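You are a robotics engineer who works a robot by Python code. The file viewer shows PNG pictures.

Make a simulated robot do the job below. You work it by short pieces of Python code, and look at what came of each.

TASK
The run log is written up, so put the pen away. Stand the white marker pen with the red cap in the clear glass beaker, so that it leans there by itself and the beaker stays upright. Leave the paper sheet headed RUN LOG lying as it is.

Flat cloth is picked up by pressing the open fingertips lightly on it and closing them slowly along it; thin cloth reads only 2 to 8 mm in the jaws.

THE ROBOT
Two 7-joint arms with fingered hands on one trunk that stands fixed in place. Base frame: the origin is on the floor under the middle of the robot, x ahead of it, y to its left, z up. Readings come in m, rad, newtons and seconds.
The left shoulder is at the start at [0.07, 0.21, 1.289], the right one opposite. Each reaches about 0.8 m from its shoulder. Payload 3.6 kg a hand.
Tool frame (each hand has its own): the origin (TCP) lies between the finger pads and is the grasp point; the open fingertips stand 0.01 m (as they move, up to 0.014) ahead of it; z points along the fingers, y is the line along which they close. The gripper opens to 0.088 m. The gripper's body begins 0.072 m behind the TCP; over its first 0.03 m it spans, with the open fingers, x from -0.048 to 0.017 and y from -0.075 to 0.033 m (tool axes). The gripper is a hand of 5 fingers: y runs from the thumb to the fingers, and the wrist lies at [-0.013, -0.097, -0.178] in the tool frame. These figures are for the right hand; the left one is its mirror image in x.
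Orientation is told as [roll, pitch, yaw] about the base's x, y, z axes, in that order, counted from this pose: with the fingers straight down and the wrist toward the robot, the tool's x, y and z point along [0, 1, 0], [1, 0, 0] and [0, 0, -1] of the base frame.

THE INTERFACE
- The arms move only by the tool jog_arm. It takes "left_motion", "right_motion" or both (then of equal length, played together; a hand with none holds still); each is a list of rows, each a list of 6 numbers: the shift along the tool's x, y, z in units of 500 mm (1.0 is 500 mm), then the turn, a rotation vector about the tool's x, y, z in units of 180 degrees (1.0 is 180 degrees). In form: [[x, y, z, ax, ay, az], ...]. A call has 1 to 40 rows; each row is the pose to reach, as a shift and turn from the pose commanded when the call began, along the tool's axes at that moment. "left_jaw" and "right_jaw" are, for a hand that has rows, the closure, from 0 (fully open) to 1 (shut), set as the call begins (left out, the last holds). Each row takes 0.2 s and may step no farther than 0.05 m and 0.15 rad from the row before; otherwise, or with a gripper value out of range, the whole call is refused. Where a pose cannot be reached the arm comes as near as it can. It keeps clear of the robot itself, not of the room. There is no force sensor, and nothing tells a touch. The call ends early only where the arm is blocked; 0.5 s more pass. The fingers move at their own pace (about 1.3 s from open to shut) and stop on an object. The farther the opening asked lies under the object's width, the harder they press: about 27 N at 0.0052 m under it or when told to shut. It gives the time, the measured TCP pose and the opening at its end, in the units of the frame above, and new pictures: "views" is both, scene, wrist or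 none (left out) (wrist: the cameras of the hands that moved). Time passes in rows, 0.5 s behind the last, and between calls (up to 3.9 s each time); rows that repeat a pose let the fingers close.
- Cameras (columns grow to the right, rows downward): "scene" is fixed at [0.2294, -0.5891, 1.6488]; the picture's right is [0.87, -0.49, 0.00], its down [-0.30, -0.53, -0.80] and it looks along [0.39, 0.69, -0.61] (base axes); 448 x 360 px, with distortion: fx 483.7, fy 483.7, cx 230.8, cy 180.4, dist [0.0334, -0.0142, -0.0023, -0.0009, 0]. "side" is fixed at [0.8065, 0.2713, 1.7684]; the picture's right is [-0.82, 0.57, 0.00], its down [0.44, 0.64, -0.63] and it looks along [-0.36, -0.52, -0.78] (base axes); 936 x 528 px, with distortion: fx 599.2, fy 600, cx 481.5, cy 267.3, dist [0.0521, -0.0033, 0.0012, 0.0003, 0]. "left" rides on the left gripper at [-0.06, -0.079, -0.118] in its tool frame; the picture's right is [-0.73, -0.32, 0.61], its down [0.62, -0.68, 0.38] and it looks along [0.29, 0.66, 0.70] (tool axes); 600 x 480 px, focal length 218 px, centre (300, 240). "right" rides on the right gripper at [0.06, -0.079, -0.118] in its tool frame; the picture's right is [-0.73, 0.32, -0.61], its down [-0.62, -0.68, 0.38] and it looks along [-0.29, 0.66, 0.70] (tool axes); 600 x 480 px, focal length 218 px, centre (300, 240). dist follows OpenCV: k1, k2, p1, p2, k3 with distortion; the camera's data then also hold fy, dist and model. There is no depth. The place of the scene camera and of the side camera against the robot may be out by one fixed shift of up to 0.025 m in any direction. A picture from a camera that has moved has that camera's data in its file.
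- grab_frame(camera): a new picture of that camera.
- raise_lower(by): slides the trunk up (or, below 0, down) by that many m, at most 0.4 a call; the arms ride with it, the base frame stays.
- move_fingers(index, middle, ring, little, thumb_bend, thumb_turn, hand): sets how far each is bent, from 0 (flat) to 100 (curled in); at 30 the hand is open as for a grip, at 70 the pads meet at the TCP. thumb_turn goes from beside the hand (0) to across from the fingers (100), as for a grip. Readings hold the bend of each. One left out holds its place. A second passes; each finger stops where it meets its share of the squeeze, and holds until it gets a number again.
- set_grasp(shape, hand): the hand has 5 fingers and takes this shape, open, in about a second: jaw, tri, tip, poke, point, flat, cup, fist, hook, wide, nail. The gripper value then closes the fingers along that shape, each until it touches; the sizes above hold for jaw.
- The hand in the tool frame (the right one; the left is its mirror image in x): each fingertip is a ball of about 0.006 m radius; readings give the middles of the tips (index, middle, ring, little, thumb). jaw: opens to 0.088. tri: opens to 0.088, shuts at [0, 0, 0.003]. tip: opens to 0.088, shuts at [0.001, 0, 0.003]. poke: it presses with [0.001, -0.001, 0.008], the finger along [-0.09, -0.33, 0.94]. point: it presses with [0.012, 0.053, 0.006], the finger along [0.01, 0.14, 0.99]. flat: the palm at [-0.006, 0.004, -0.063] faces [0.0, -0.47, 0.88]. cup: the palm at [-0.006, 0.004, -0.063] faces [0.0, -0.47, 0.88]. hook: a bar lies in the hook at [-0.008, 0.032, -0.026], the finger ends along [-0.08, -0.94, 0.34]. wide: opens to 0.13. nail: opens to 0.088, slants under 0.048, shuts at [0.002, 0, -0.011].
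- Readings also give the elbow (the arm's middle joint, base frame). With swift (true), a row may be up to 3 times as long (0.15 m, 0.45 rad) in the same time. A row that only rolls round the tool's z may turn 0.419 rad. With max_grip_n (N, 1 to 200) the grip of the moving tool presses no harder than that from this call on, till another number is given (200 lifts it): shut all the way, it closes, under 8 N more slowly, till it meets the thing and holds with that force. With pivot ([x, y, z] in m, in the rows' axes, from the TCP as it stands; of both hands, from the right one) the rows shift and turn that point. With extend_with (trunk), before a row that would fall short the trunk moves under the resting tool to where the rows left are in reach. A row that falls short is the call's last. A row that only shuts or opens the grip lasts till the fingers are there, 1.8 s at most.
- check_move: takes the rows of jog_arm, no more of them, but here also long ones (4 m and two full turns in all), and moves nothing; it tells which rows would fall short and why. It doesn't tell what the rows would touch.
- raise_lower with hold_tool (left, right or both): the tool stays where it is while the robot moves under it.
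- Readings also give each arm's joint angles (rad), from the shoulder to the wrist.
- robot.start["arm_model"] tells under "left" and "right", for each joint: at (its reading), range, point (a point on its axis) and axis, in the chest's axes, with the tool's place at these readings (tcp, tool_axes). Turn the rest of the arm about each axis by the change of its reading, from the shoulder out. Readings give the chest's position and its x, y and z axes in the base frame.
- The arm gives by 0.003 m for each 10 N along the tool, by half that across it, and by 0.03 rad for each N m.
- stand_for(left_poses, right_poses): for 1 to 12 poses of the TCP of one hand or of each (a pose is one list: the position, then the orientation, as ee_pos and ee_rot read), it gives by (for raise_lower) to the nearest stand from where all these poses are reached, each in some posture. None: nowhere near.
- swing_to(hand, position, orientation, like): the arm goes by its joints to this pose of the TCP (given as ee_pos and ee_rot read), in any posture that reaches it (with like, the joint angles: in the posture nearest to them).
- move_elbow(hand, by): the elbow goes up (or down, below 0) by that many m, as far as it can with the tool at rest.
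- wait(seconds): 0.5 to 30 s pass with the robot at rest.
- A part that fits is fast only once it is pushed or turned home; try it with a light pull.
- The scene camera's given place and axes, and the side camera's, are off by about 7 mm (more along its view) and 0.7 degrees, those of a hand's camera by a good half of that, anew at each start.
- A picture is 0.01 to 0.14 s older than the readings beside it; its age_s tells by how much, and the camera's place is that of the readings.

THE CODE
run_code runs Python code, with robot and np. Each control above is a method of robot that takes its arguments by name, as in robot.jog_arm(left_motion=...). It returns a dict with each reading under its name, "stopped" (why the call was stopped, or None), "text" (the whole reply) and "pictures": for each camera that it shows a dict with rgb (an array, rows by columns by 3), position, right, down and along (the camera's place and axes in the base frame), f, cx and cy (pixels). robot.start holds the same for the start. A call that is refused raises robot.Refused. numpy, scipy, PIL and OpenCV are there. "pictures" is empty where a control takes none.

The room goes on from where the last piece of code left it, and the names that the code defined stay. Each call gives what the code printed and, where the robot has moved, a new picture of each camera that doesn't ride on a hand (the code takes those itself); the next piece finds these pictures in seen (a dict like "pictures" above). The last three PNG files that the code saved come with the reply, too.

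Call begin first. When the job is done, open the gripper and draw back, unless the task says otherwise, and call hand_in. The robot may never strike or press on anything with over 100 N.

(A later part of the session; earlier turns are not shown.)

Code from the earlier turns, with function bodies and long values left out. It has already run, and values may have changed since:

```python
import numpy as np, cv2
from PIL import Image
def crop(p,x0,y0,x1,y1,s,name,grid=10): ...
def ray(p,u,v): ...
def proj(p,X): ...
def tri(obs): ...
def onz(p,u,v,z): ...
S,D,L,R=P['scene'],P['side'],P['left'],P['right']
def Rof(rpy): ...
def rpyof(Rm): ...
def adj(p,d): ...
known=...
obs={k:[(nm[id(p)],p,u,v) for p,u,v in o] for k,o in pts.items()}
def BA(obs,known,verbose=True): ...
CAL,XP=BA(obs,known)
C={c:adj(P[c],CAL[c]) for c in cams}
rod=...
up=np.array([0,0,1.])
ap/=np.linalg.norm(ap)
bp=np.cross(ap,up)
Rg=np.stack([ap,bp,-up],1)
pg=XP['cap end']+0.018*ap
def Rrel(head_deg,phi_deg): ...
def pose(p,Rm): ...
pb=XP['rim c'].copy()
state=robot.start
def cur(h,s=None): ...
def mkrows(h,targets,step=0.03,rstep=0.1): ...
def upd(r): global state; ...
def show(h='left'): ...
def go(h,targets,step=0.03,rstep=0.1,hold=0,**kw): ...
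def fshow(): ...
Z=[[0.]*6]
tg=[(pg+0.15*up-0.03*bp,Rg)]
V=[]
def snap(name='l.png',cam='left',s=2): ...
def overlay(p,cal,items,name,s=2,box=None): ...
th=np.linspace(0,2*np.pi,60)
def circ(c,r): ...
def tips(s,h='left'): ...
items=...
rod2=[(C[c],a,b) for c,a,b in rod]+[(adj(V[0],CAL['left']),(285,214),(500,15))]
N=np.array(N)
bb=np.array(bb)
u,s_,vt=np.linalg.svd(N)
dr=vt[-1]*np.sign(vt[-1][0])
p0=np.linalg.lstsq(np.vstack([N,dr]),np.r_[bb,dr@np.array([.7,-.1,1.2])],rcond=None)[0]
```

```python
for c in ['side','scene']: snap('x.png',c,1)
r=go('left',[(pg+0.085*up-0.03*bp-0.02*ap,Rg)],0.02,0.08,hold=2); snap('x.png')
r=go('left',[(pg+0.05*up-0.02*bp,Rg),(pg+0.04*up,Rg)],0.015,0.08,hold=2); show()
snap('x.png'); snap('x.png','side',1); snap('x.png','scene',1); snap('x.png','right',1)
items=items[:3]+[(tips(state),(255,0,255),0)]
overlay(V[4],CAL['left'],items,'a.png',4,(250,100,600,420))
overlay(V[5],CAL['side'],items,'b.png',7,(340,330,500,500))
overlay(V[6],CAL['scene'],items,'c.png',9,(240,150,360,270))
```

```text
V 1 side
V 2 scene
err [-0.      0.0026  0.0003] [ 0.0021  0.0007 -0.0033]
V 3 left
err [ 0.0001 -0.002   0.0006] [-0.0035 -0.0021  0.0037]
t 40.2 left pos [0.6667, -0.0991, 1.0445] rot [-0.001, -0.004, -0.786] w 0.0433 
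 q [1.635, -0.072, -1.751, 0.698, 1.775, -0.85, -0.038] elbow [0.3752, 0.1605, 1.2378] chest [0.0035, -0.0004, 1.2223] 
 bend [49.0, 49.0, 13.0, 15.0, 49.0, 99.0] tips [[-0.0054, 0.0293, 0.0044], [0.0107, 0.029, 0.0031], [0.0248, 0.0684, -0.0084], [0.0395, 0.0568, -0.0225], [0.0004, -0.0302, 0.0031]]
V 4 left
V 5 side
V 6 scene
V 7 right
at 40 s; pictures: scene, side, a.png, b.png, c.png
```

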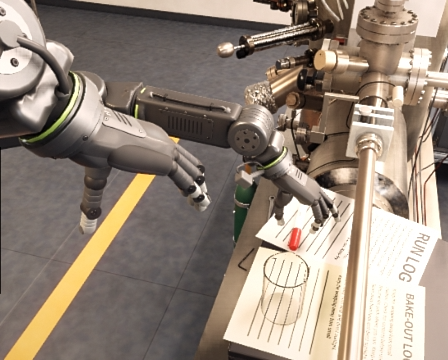

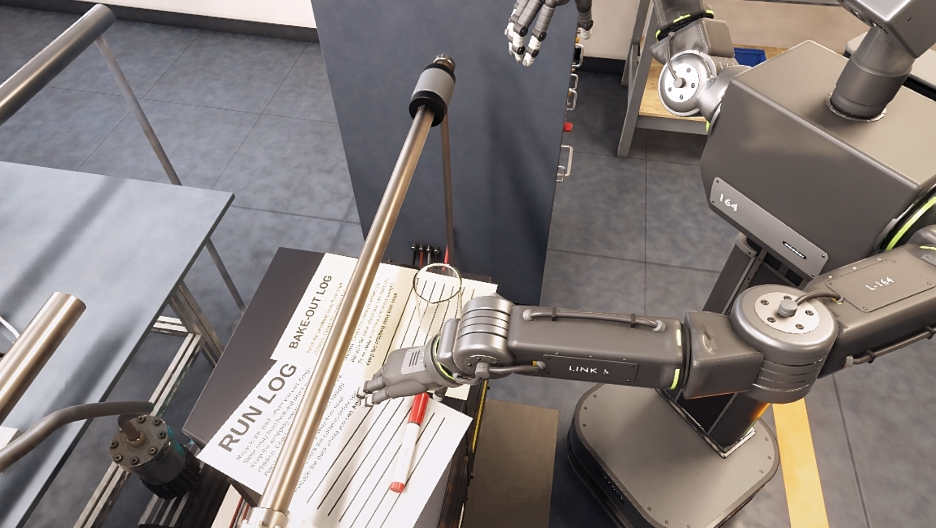

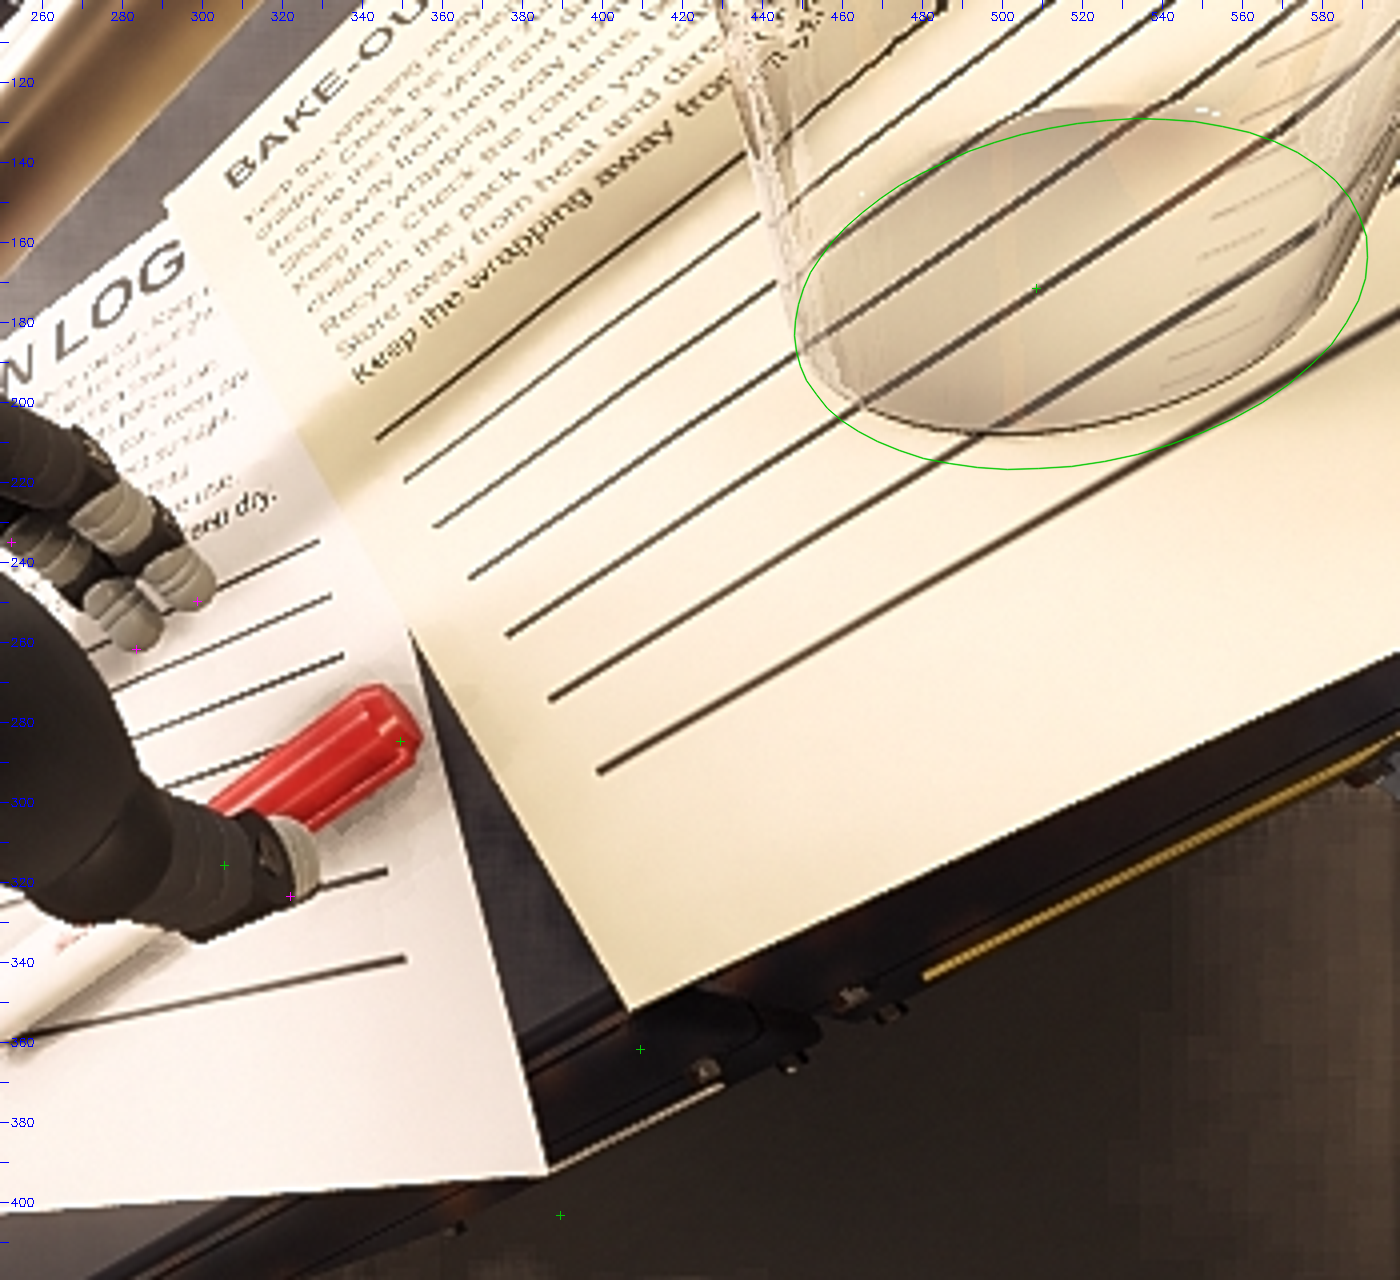

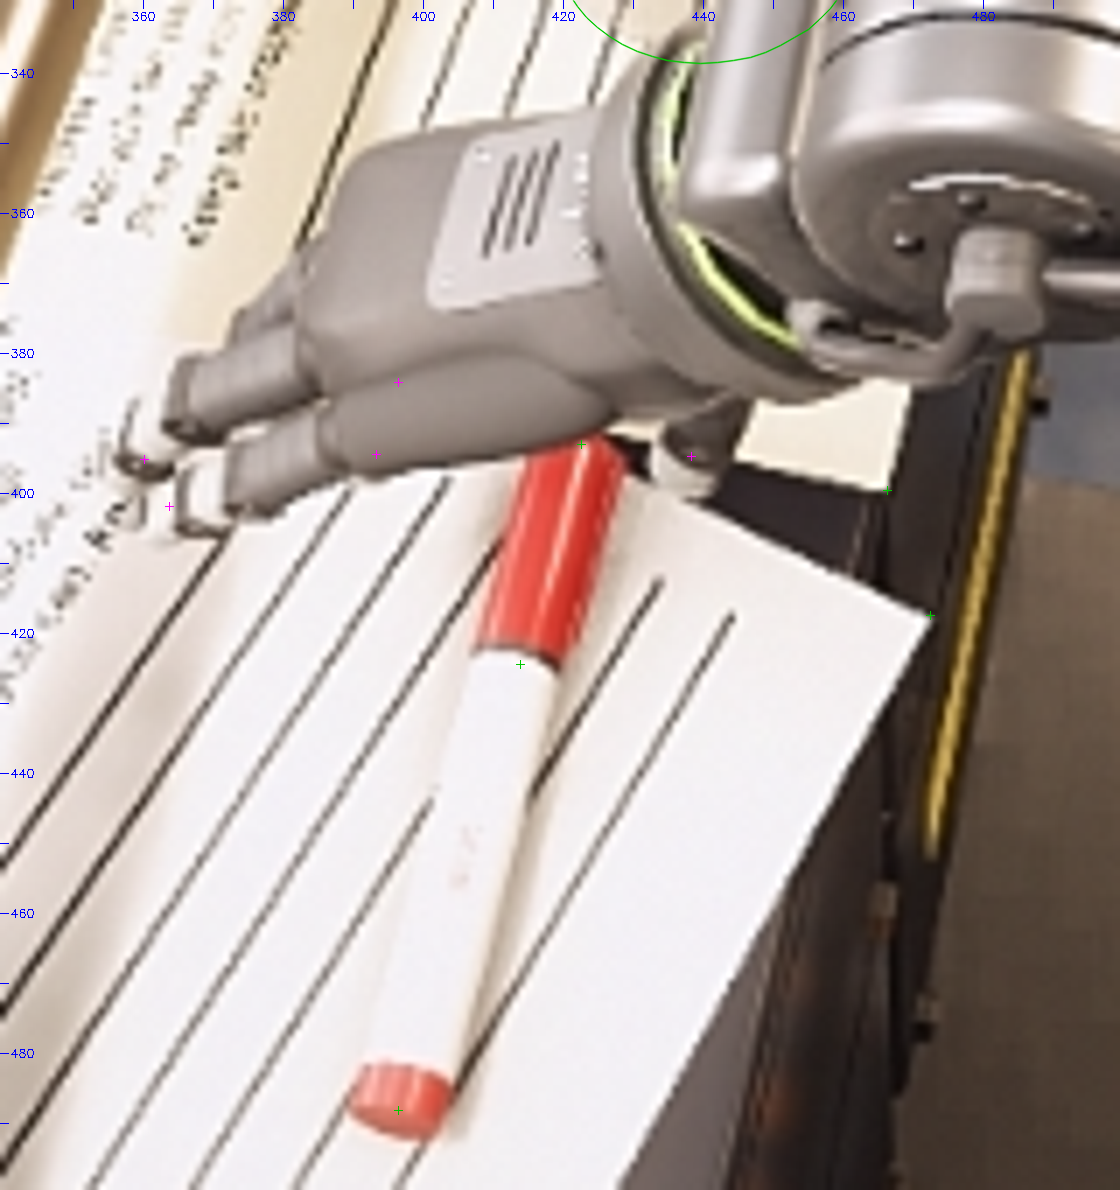

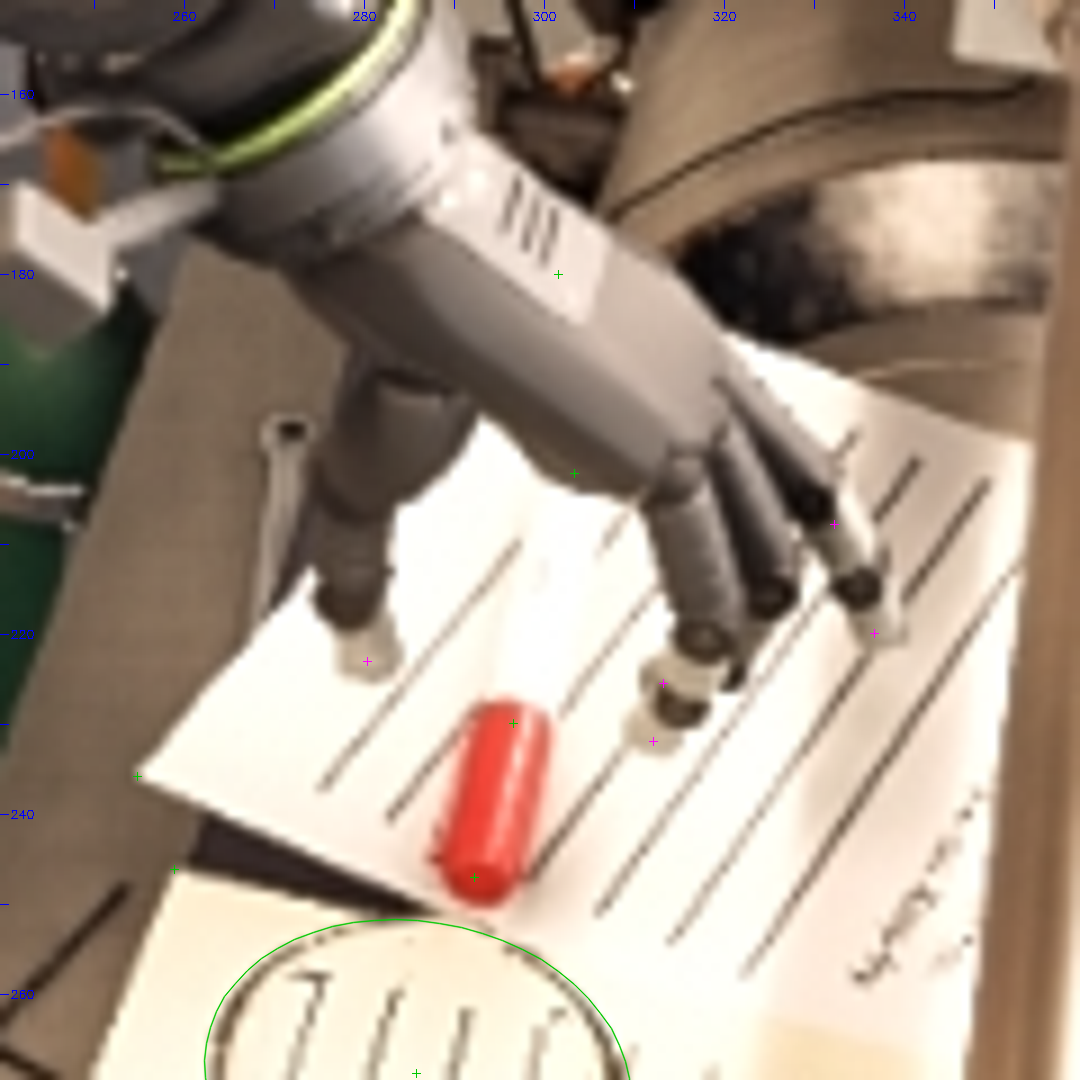

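```python
V0,V4=V[0],V[4]
obs['runlog near corner']=[('scene',S,254.7,235.5),('side',D,472.7,417.5),('right',R,164.7,188.8),('left',L,465.3,238.7),('left',V0,403.25,350.5),('left',V4,386.5,392.75)]
obs['bake near-left corner']=[('scene',S,258.5,246.2),('side',D,466.1,399.7),('right',R,173.4,198.2),('left',L,484.7,231.3),('left',V0,414.75,326.75),('left',V4,407,352.25)]
obs['runlog left corner']=[('scene',S,302,179.7),('right',R,182.3,124.7),('left',L,363.9,212.5),('left',V0,264.75,372.5)]
obs['rl1']=[('scene',S,275.2,237.4),('side',D,444.3,417.1),('left',L,462.9,218.1),('left',V0,378.25,320.75),('left',V4,351,339)]
obs['rl2']=[('scene',S,282.6,240.5),('side',D,433.7,412.5),('left',L,466.7,210.3),('left',V0,374.75,307.25),('left',V4,346.5,317.25)]
obs['bl1']=[('side',D,445.3,384.1),('right',R,191.6,206.9),('left',L,500.7,212.1),('left',V0,409.25,291.75),('left',V4,398.75,292.5)]
obs['br1']=[('scene',S,247.1,335.5),('side',D,473.9,288.7),('right',R,200.2,281.4),('left',V0,583,194)]
obs['bl7']=[('scene',S,327.9,269.8),('side',D,380.1,370.5),('left',L,507.1,162.7),('left',V0,368.5,233.75),('left',V4,343.5,209.25)]
obs['cap end']+=[('left',V0,376.5,283.5),('left',V4,349,279)]
obs['cap joint']+=[('left',V0,346.5,302.75)]
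T4=tips(V4['state'])
known+=[('left',V4,T4[0],296,245),('left',V4,T4[1],282.5,255.5),('scene',S,T4[4],280.5,222.3),('scene',S,T4[0],312.3,230.6),('scene',S,T4[2],337,219),('side',D,T4[4],437,396.4),('side',D,T4[3],362.4,402.6)]
CAL,XP=BA(obs,known)
items=[(np.array(list(XP.values())),(0,200,0),0),(circ(XP['rim c'],0.034),(0,200,0),1),(circ(XP['bottom c'],0.032),(0,200,0),1),(tips(V[3]['state']),(255,0,255),0)]
overlay(V[3],CAL['left'],items,'a.png',3,(200,20,600,420))
```

```text
scene [ 0.0065  0.007  -0.0045 -0.0068  0.0111 -0.0123]
side [-0.0093 -0.0039  0.0024  0.0023  0.001   0.0004]
left [ 0.002   0.0039 -0.0036  0.0073  0.0016 -0.0076]
right [-0.001   0.0032 -0.0016 -0.0049 -0.0064 -0.0009]
runlog near corner [ 0.6139 -0.0445  0.9928] [[0.2, 0.3], [-0.5, 0.1], [0.2, -0.6], [-0.1, -0.3], [0.0, -0.5], [0.3, 0.5]]
bake near-left corner [ 0.6059 -0.0718  0.9929] [[0.5, -0.0], [-0.1, -0.1], [0.1, 0.4], [-0.0, 0.0], [0.2, -0.3], [-0.1, 0.5]]
bake near-right corner [ 0.4504 -0.2128  0.9927] [[-0.4, -0.1], [-0.2, 0.1], [0.2, 0.1]]
runlog left corner [0.798  0.0542 0.9944] [[-0.2, 0.1], [-0.1, 0.1], [-0.3, -0.5], [0.1, 0.0]]
cap end [ 0.6529 -0.1106  1.0029] [[-0.7, -0.5], [-0.4, 0.0], [0.0, 0.9], [-0.5, 0.4], [0.2, -1.0], [-0.0, 0.1]]
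cap joint [ 0.6869 -0.0774  1.0031] [[0.3, -0.3], [0.3, 0.5], [-0.2, -0.1], [0.4, -0.1], [0.1, -0.2]]
tail [ 0.7479 -0.017   1.0033] [[-0.1, -0.0], [-0.1, 0.1], [0.1, -0.4], [0.6, 0.0]]
rim c [ 0.5619 -0.2082  1.0869] [[-0.1, 0.0], [0.1, 0.1], [0.4, -0.0]]
bottom c [ 0.5627 -0.2076  0.9912] [[0.2, 0.0], [0.1, -0.1], [-0.2, -0.1]]
rl1 [ 0.6453 -0.0672  0.993 ] [[-0.1, 0.1], [-0.2, -0.1], [-0.1, 0.4], [0.5, -0.4], [-0.4, 0.1]]
rl2 [ 0.6533 -0.0815  0.9926] [[0.1, 0.4], [0.1, -0.2], [0.1, 0.5], [0.1, -0.2], [-0.4, 0.1]]
bl1 [ 0.617  -0.109   0.9932] [[-0.1, -0.1], [-0.2, -0.1], [0.0, 0.5], [0.1, -0.7], [-0.1, 0.2]]
br1 [ 0.4861 -0.2265  0.9927] [[0.1, -0.1], [0.4, 0.4], [-0.6, 0.3], [-0.1, -0.4]]
bl7 [ 0.6827 -0.1817  0.9935] [[0.4, 0.1], [0.2, -0.2], [0.0, 0.3], [0.2, -0.2], [-0.3, 0.2]]
[[-0.3, -0.5], [-0.6, -0.5], [1.1, 0.7], [-0.6, -0.3], [-0.3, -0.3], [0.3, -0.1], [-0.4, -0.1], [-0.1, 0.7], [1.6, -0.4], [-0.1, 0.9], [-0.3, -0.2], [-0.3, 0.3], [-0.6, -0.1], [1.1, -1.2], [0.9, -0.2]]
at 40 s; pictures: a.png
```

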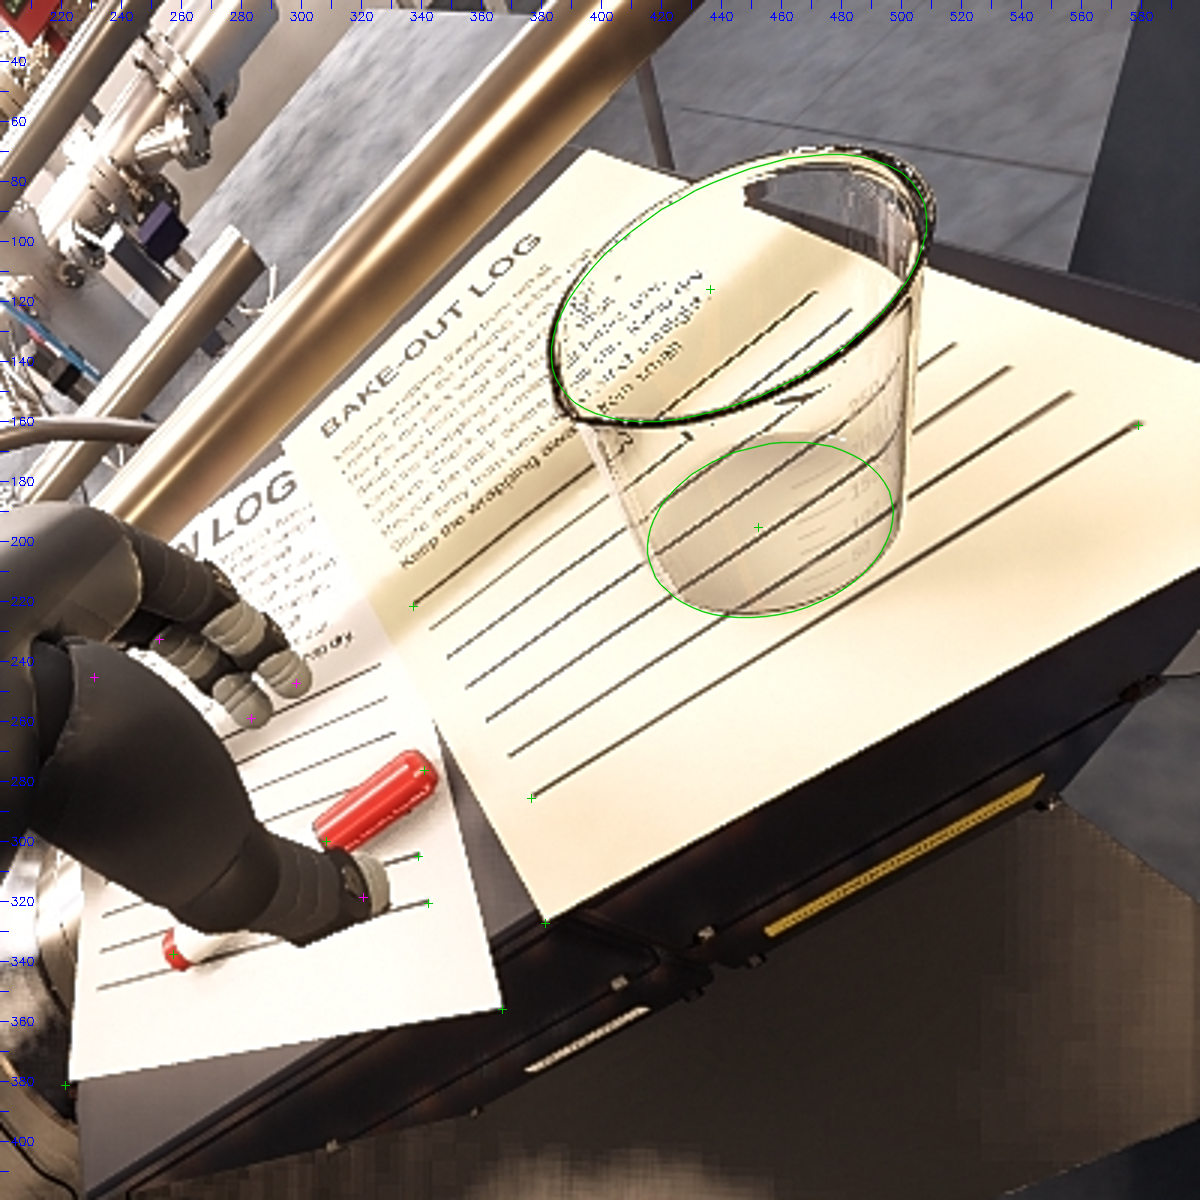

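```python
ap=XP['tail']-XP['cap end']; LEN=np.linalg.norm(ap); ap[2]=0; ap/=np.linalg.norm(ap); bp=np.cross(ap,up)
Rg=np.stack([ap,bp,-up],1)
pg=XP['cap end']+0.016*ap; pg[2]=1.006
print(pg,LEN)
upd(robot.move_fingers(hand='left',index=52,middle=52,thumb_bend=52,thumb_turn=100)); fshow()
r=go('left',[(pg+0.012*up,Rg)],0.008,0.08,hold=2,max_grip_n=12); show()
print(tips(state))
pl=snap('x.png'); ps=snap('x.png','scene',1); pd=snap('x.png','side',1)
items=[(np.array(list(XP.values())),(0,200,0),0),(tips(state),(255,0,255),0)]
overlay(pl,CAL['left'],items,'a.png',6,(230,190,410,370))
overlay(ps,CAL['scene'],items,'b.png',10,(250,180,350,270))
```

```text
[ 0.6643 -0.0994  1.006 ] 0.13335147846653983
[52.0, 52.0, 13.0, 15.0, 48.0, 100.0] 0.0379 [[-0.0048, 0.0257, 0.0035], [0.0098, 0.0254, 0.0037], [0.0248, 0.0684, -0.0084], [0.0395, 0.0568, -0.0225], [-0.0002, -0.0268, 0.0033]]
err [ 0.0006  0.0017 -0.0011] [-0.002   0.0106 -0.0016]
t 42.6 left pos [0.6649, -0.0977, 1.0169] rot [-0.009, 0.006, -0.794] w 0.0378 
 q [1.587, -0.068, -1.735, 0.696, 1.745, -0.834, -0.049] elbow [0.3762, 0.1609, 1.2204] chest [0.0029, -0.0015, 1.2199] 
 bend [52.0, 52.0, 13.0, 13.0, 48.0, 100.0] tips [[-0.0048, 0.0257, 0.0035], [0.0098, 0.0254, 0.0037], [0.0248, 0.0684, -0.0084], [0.0405, 0.0565, -0.0228], [-0.0002, -0.0268, 0.0033]]
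[[ 0.6795 -0.1194  1.0133]
 [ 0.6897 -0.109   1.013 ]
 [ 0.7306 -0.1291  1.0247]
 [ 0.7336 -0.1096  1.039 ]
 [ 0.6459 -0.0787  1.0138]]
V 8 left
V 9 scene
V 10 side
at 43 s; pictures: scene, side, x.png, a.png, b.png
```

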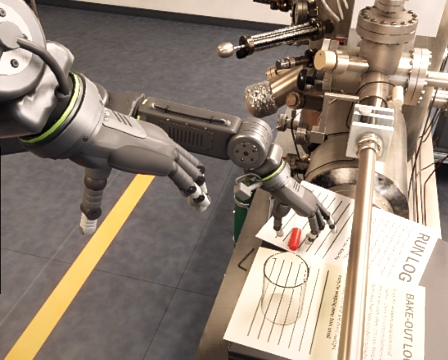

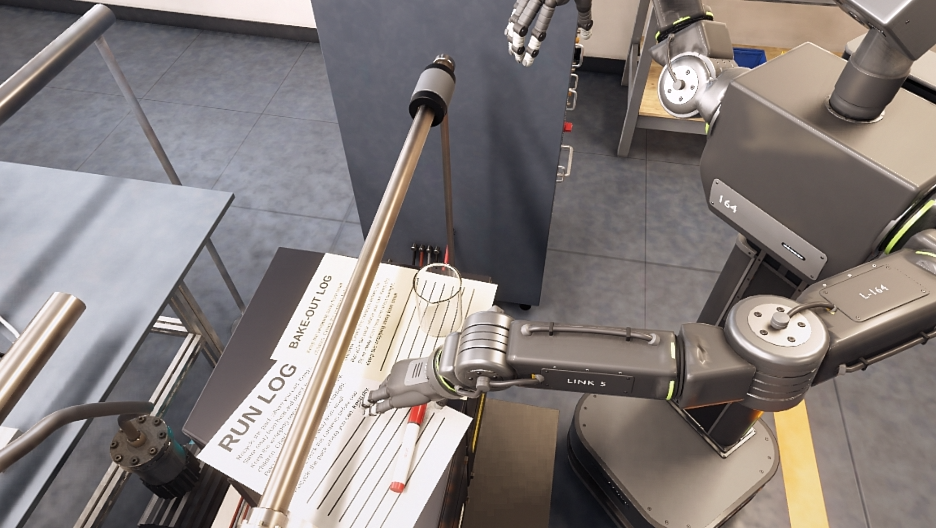

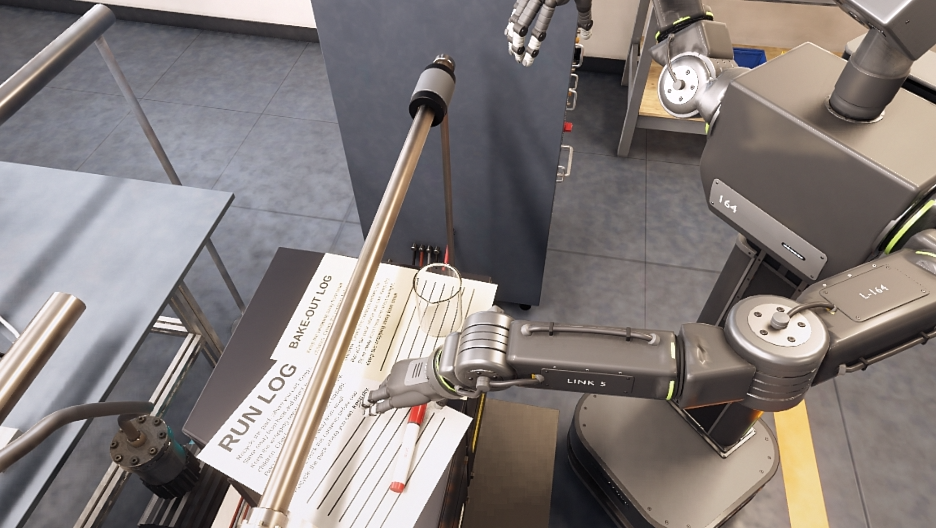

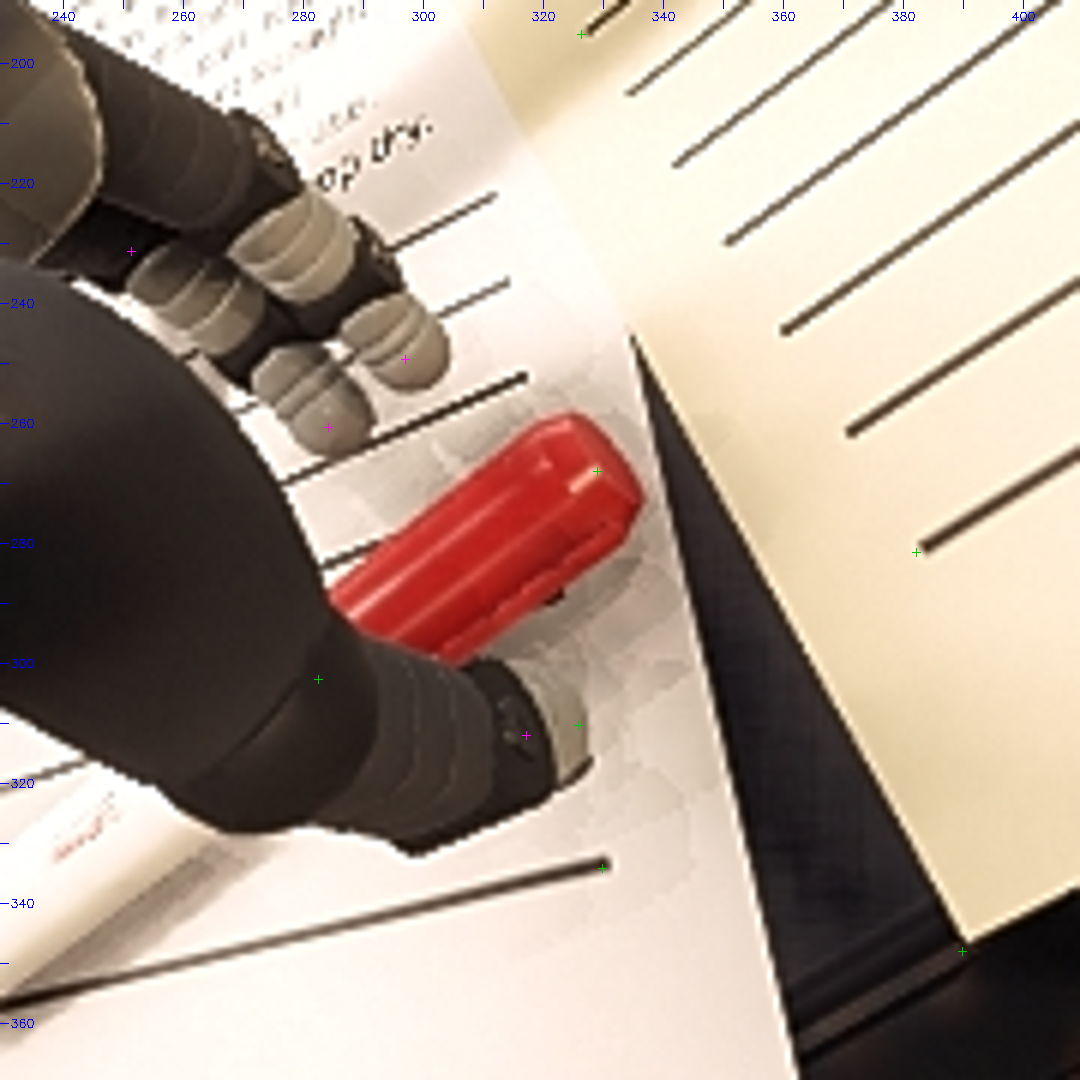

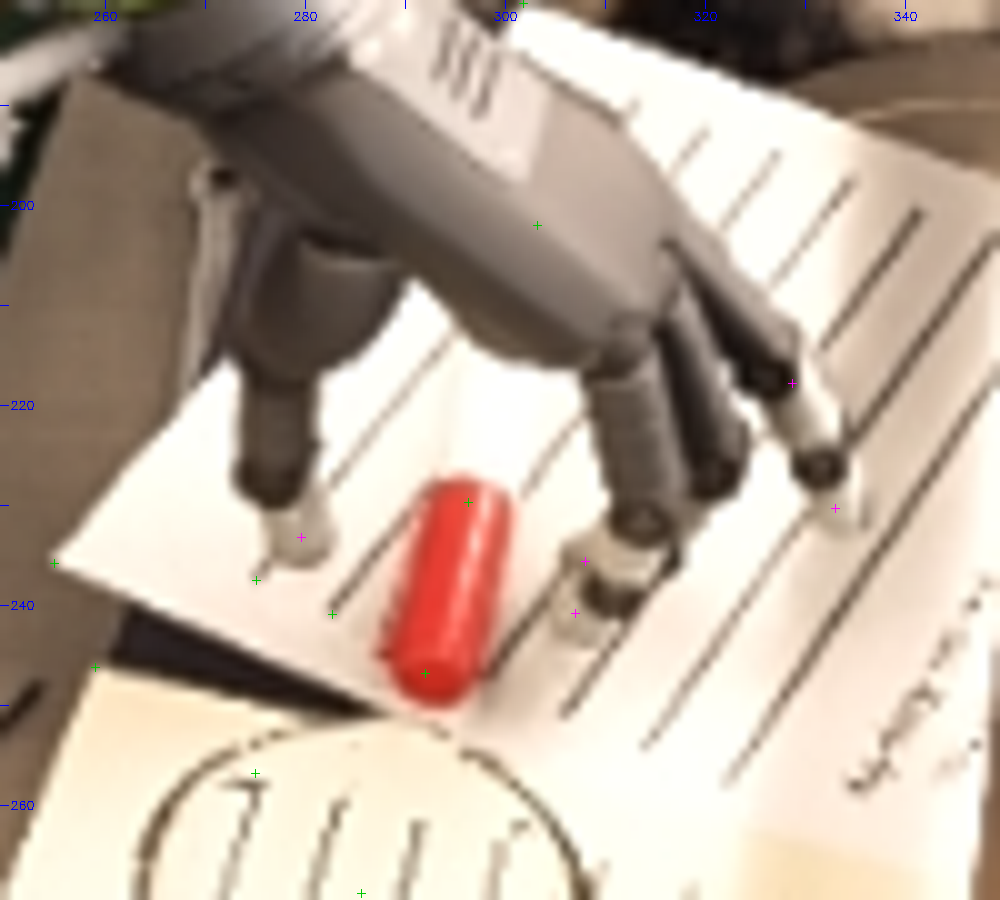

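```python
def rel(d,h='left',n=None,hold=2,step=0.01,**kw):
    p,Rm=cur(h); d=np.array(d,float); n=n or int(max(1,np.ceil(np.linalg.norm(d)/step)))
    rows=[[float(v) for v in Rm.T@d*i/n/0.5]+[0.,0.,0.] for i in range(1,n+1)]; rows+=[rows[-1]]*hold
    r=upd(robot.jog_arm(**{h+'_motion':rows},**kw)); print('pos',state[h+'_ee_pos'],state[h+'_ee_rot'],'w',state[h+'_gripper_width']); return r
rel([0,-0.001,-0.011],step=0.004)
print(tips(state))
upd(robot.move_fingers(hand='left',index=57,middle=57,thumb_bend=57,thumb_turn=100)); fshow(); print(tips(state))
pl=snap('x.png'); ps=snap('x.png','scene',1)
items=[(np.array(list(XP.values())),(0,200,0),0),(tips(state),(255,0,255),0)]
overlay(pl,CAL['left'],items,'a.png',6,(230,190,410,370))
overlay(ps,CAL['scene'],items,'b.png',10,(250,180,350,270))
import os; os.remove('x.png')
```

```text
pos [0.665, -0.0989, 1.0071] [-0.009, 0.006, -0.794] w 0.0378
[[ 0.6796 -0.1206  1.0035]
 [ 0.6898 -0.1102  1.0032]
 [ 0.7307 -0.1303  1.0149]
 [ 0.7349 -0.1113  1.0293]
 [ 0.646  -0.0799  1.004 ]]
[56.0, 56.0, 13.0, 13.0, 49.0, 100.0] 0.0283 [[-0.0051, 0.0211, 0.0038], [0.0099, 0.0219, 0.0031], [0.0248, 0.0684, -0.0084], [0.041, 0.0577, -0.0229], [0.0012, -0.022, 0.0037]]
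[[ 0.6762 -0.1176  1.0032]
 [ 0.6875 -0.1077  1.0038]
 [ 0.7308 -0.1304  1.0149]
 [ 0.735  -0.1114  1.0294]
 [ 0.6505 -0.0825  1.0035]]
V 11 left
V 12 scene
at 46 s; pictures: scene, side, a.png, b.png
```

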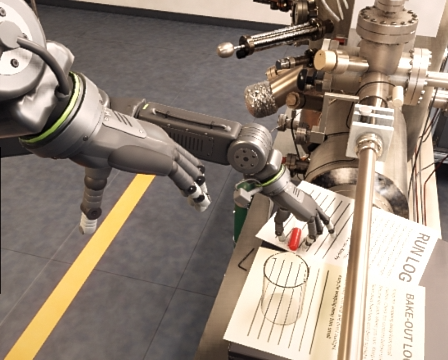

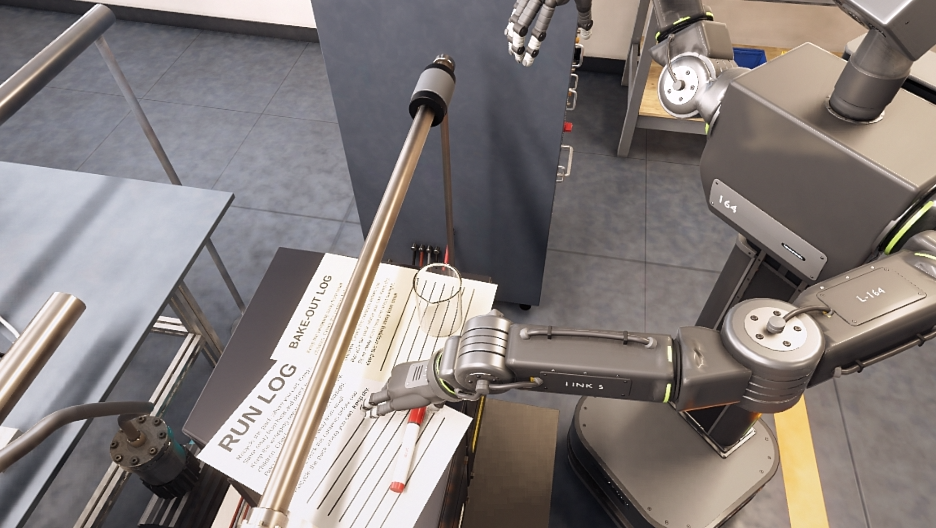

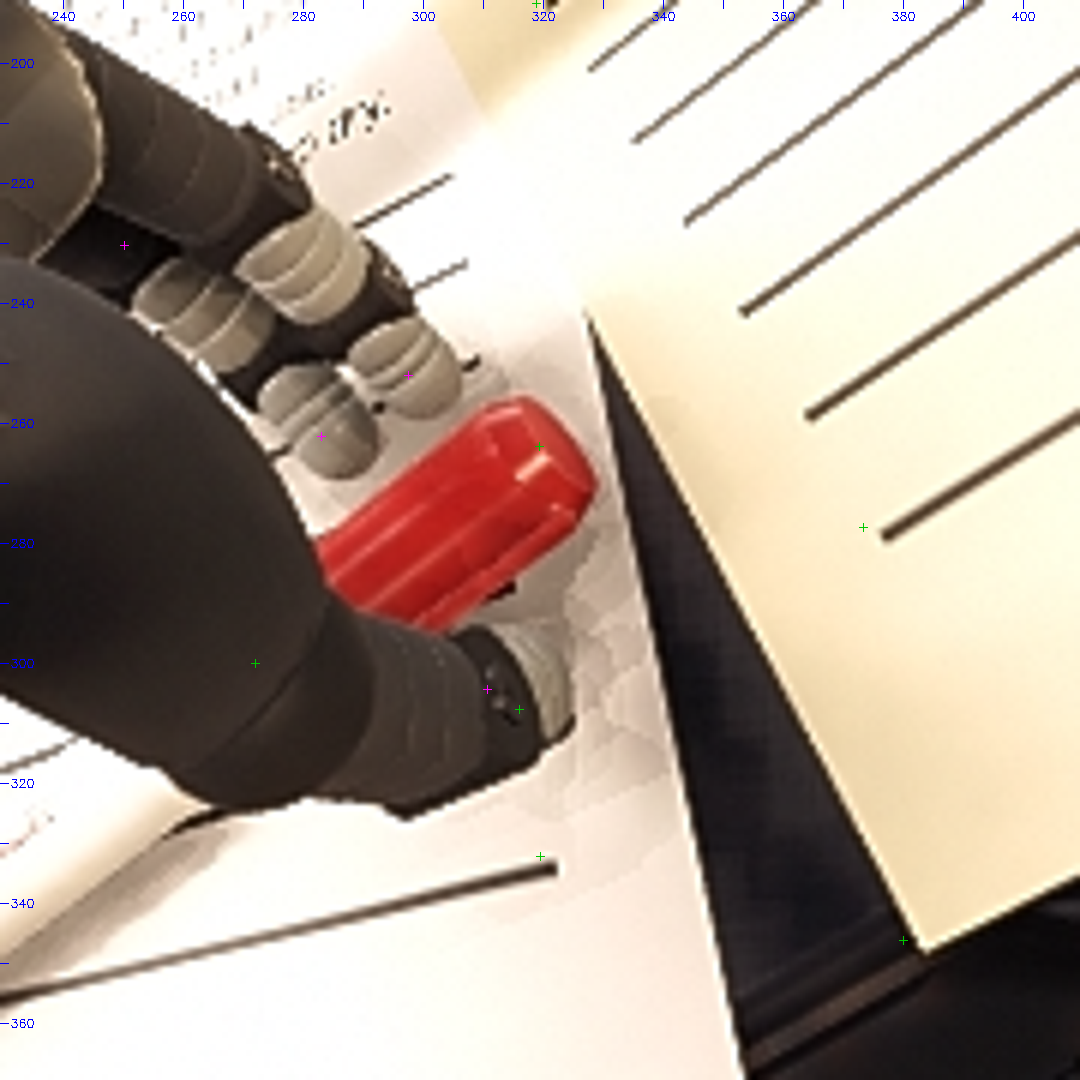

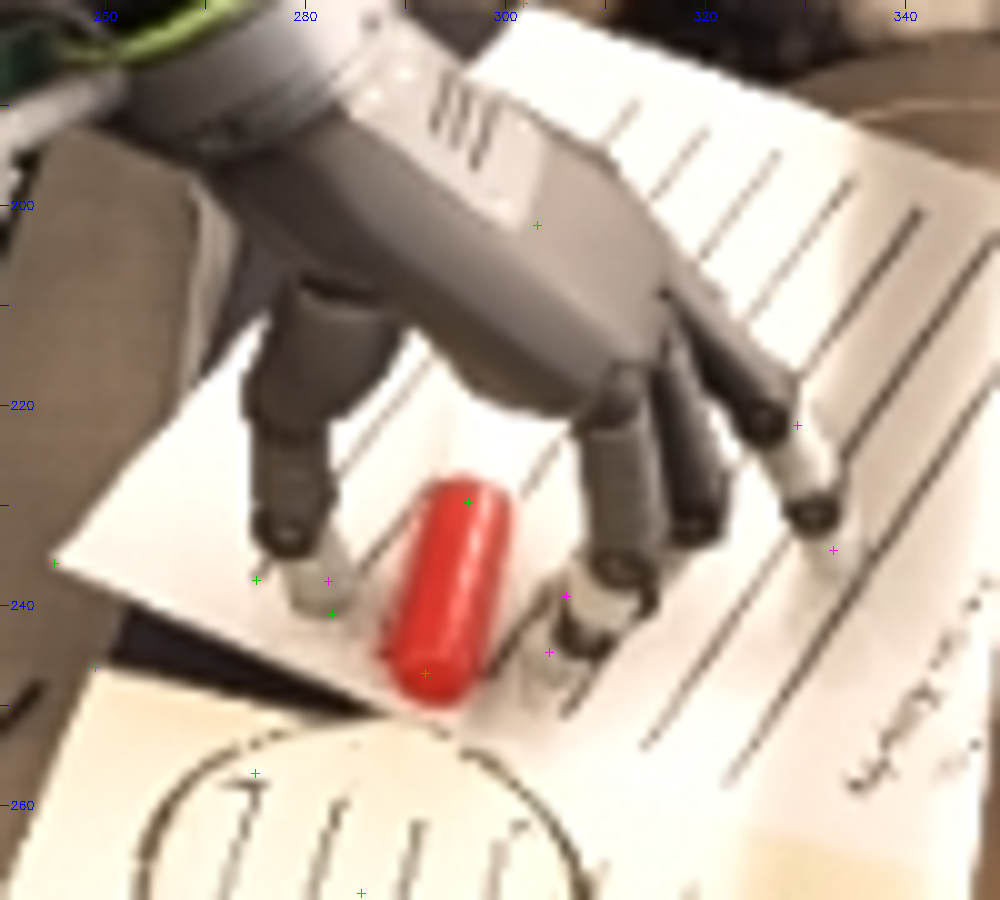

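```python
rel([0,0,-0.0015],hold=1)
upd(robot.move_fingers(hand='left',index=70,middle=70,thumb_bend=70,thumb_turn=100)); fshow()
upd(robot.wait(seconds=1.0)); show(); print(tips(state))
def look(lbox=(230,190,410,370),ls=6,sbox=(250,180,350,270),ss=10,extra=[]):
    global pl,ps,pd
    pl=robot.grab_frame(camera='left')['pictures']['left']; ps=robot.grab_frame(camera='scene')['pictures']['scene']; pd=robot.grab_frame(camera='side')['pictures']['side']
    items=[(np.array([v for k,v in XP.items() if k not in('cap end','cap joint','tail')]),(0,200,0),0),(tips(state),(255,0,255),0)]+extra
    overlay(pl,CAL['left'],items,'a.png',ls,lbox)
    overlay(ps,CAL['scene'],items,'b.png',ss,sbox)
    return items
look()
```

```text
pos [0.6665, -0.0997, 1.0053] [-0.007, 0.006, -0.794] w 0.0283
[54.0, 57.0, 13.0, 13.0, 74.0, 100.0] 0.0124 [[-0.0049, 0.0199, 0.0066], [0.0112, 0.017, 0.0067], [0.0248, 0.0684, -0.0084], [0.041, 0.0577, -0.0229], [-0.0005, -0.007, 0.0021]]
t 48.8 left pos [0.6668, -0.0987, 1.0064] rot [-0.007, 0.004, -0.794] w 0.0124 
 q [1.557, -0.08, -1.71, 0.672, 1.714, -0.829, -0.061] elbow [0.3709, 0.156, 1.2091] chest [0.0026, -0.0025, 1.2192] 
 bend [54.0, 56.0, 13.0, 13.0, 74.0, 100.0] tips [[-0.0049, 0.0199, 0.0066], [0.0108, 0.0182, 0.0072], [0.0248, 0.0684, -0.0084], [0.041, 0.0577, -0.0229], [-0.0007, -0.0075, 0.0026]]
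[[ 0.6772 -0.1163  0.9998]
 [ 0.6872 -0.1041  0.9991]
 [ 0.7325 -0.1301  1.0144]
 [ 0.7367 -0.1111  1.0288]
 [ 0.661  -0.0938  1.0038]]
at 49 s; pictures: scene, side, a.png, b.png
```

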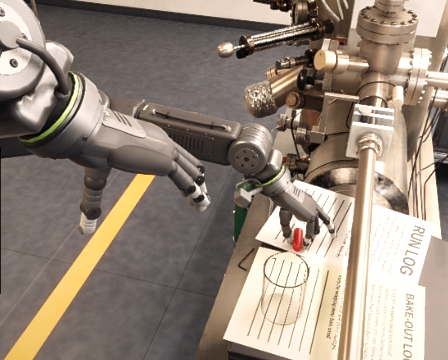

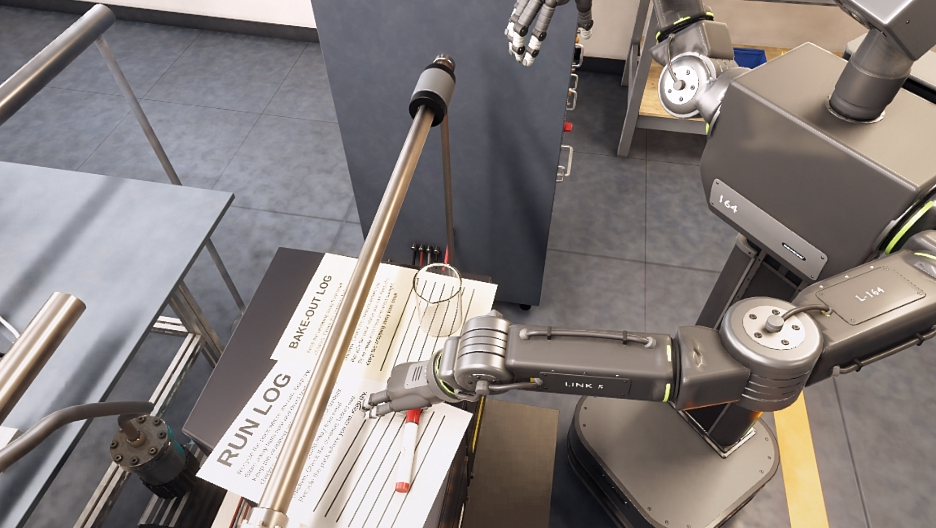

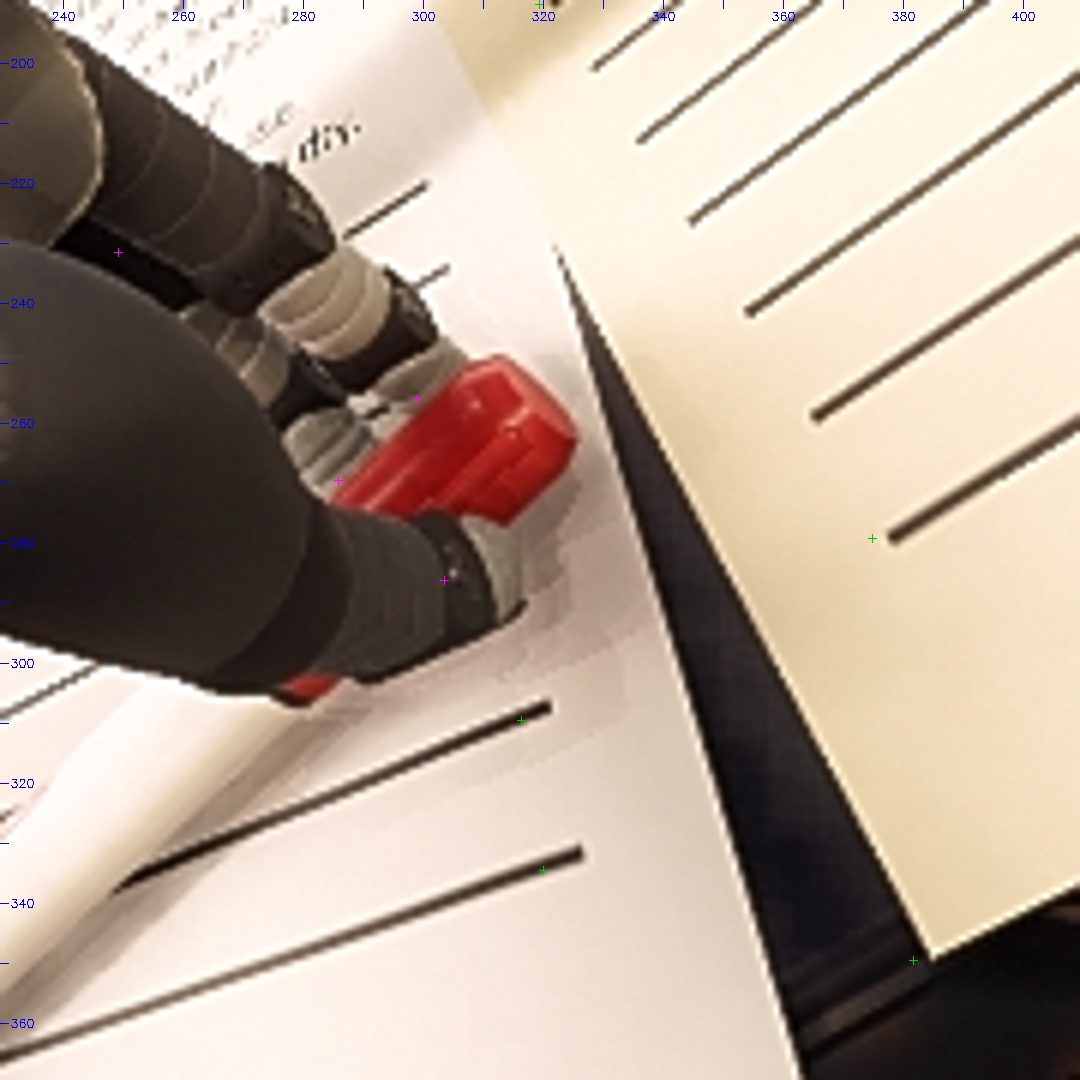

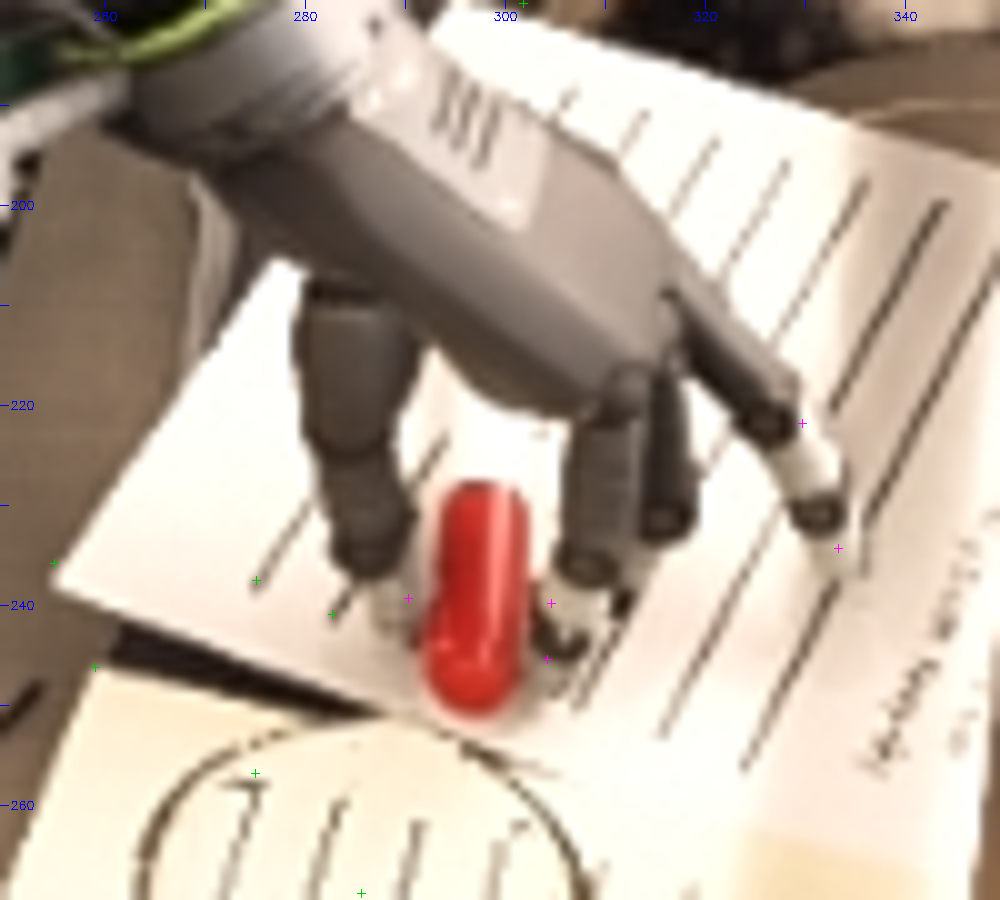

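```python
rel([0,0,0.012],step=0.003); fshow()
rel([0,0,0.04],step=0.008); fshow()
items=look(lbox=(150,130,450,430),ls=4,sbox=(240,150,448,360),ss=5)
overlay(pd,CAL['side'],items,'c.png',4,(180,240,520,528))
```

```text
pos [0.6664, -0.0992, 1.0171] [-0.009, 0.006, -0.794] w 0.0124
[54.0, 56.0, 13.0, 13.0, 74.0, 100.0] 0.0124 [[-0.0049, 0.0199, 0.0066], [0.011, 0.018, 0.0077], [0.0248, 0.0684, -0.0084], [0.041, 0.0577, -0.0229], [-0.0007, -0.0075, 0.0026]]
pos [0.6643, -0.099, 1.0592] [-0.009, 0.006, -0.794] w 0.0124
[54.0, 56.0, 13.0, 13.0, 74.0, 100.0] 0.0124 [[-0.0049, 0.0199, 0.0066], [0.011, 0.018, 0.0077], [0.0248, 0.0684, -0.0084], [0.041, 0.0577, -0.0229], [-0.0007, -0.0075, 0.0026]]
at 52 s; pictures: scene, side, a.png, b.png, c.png
```

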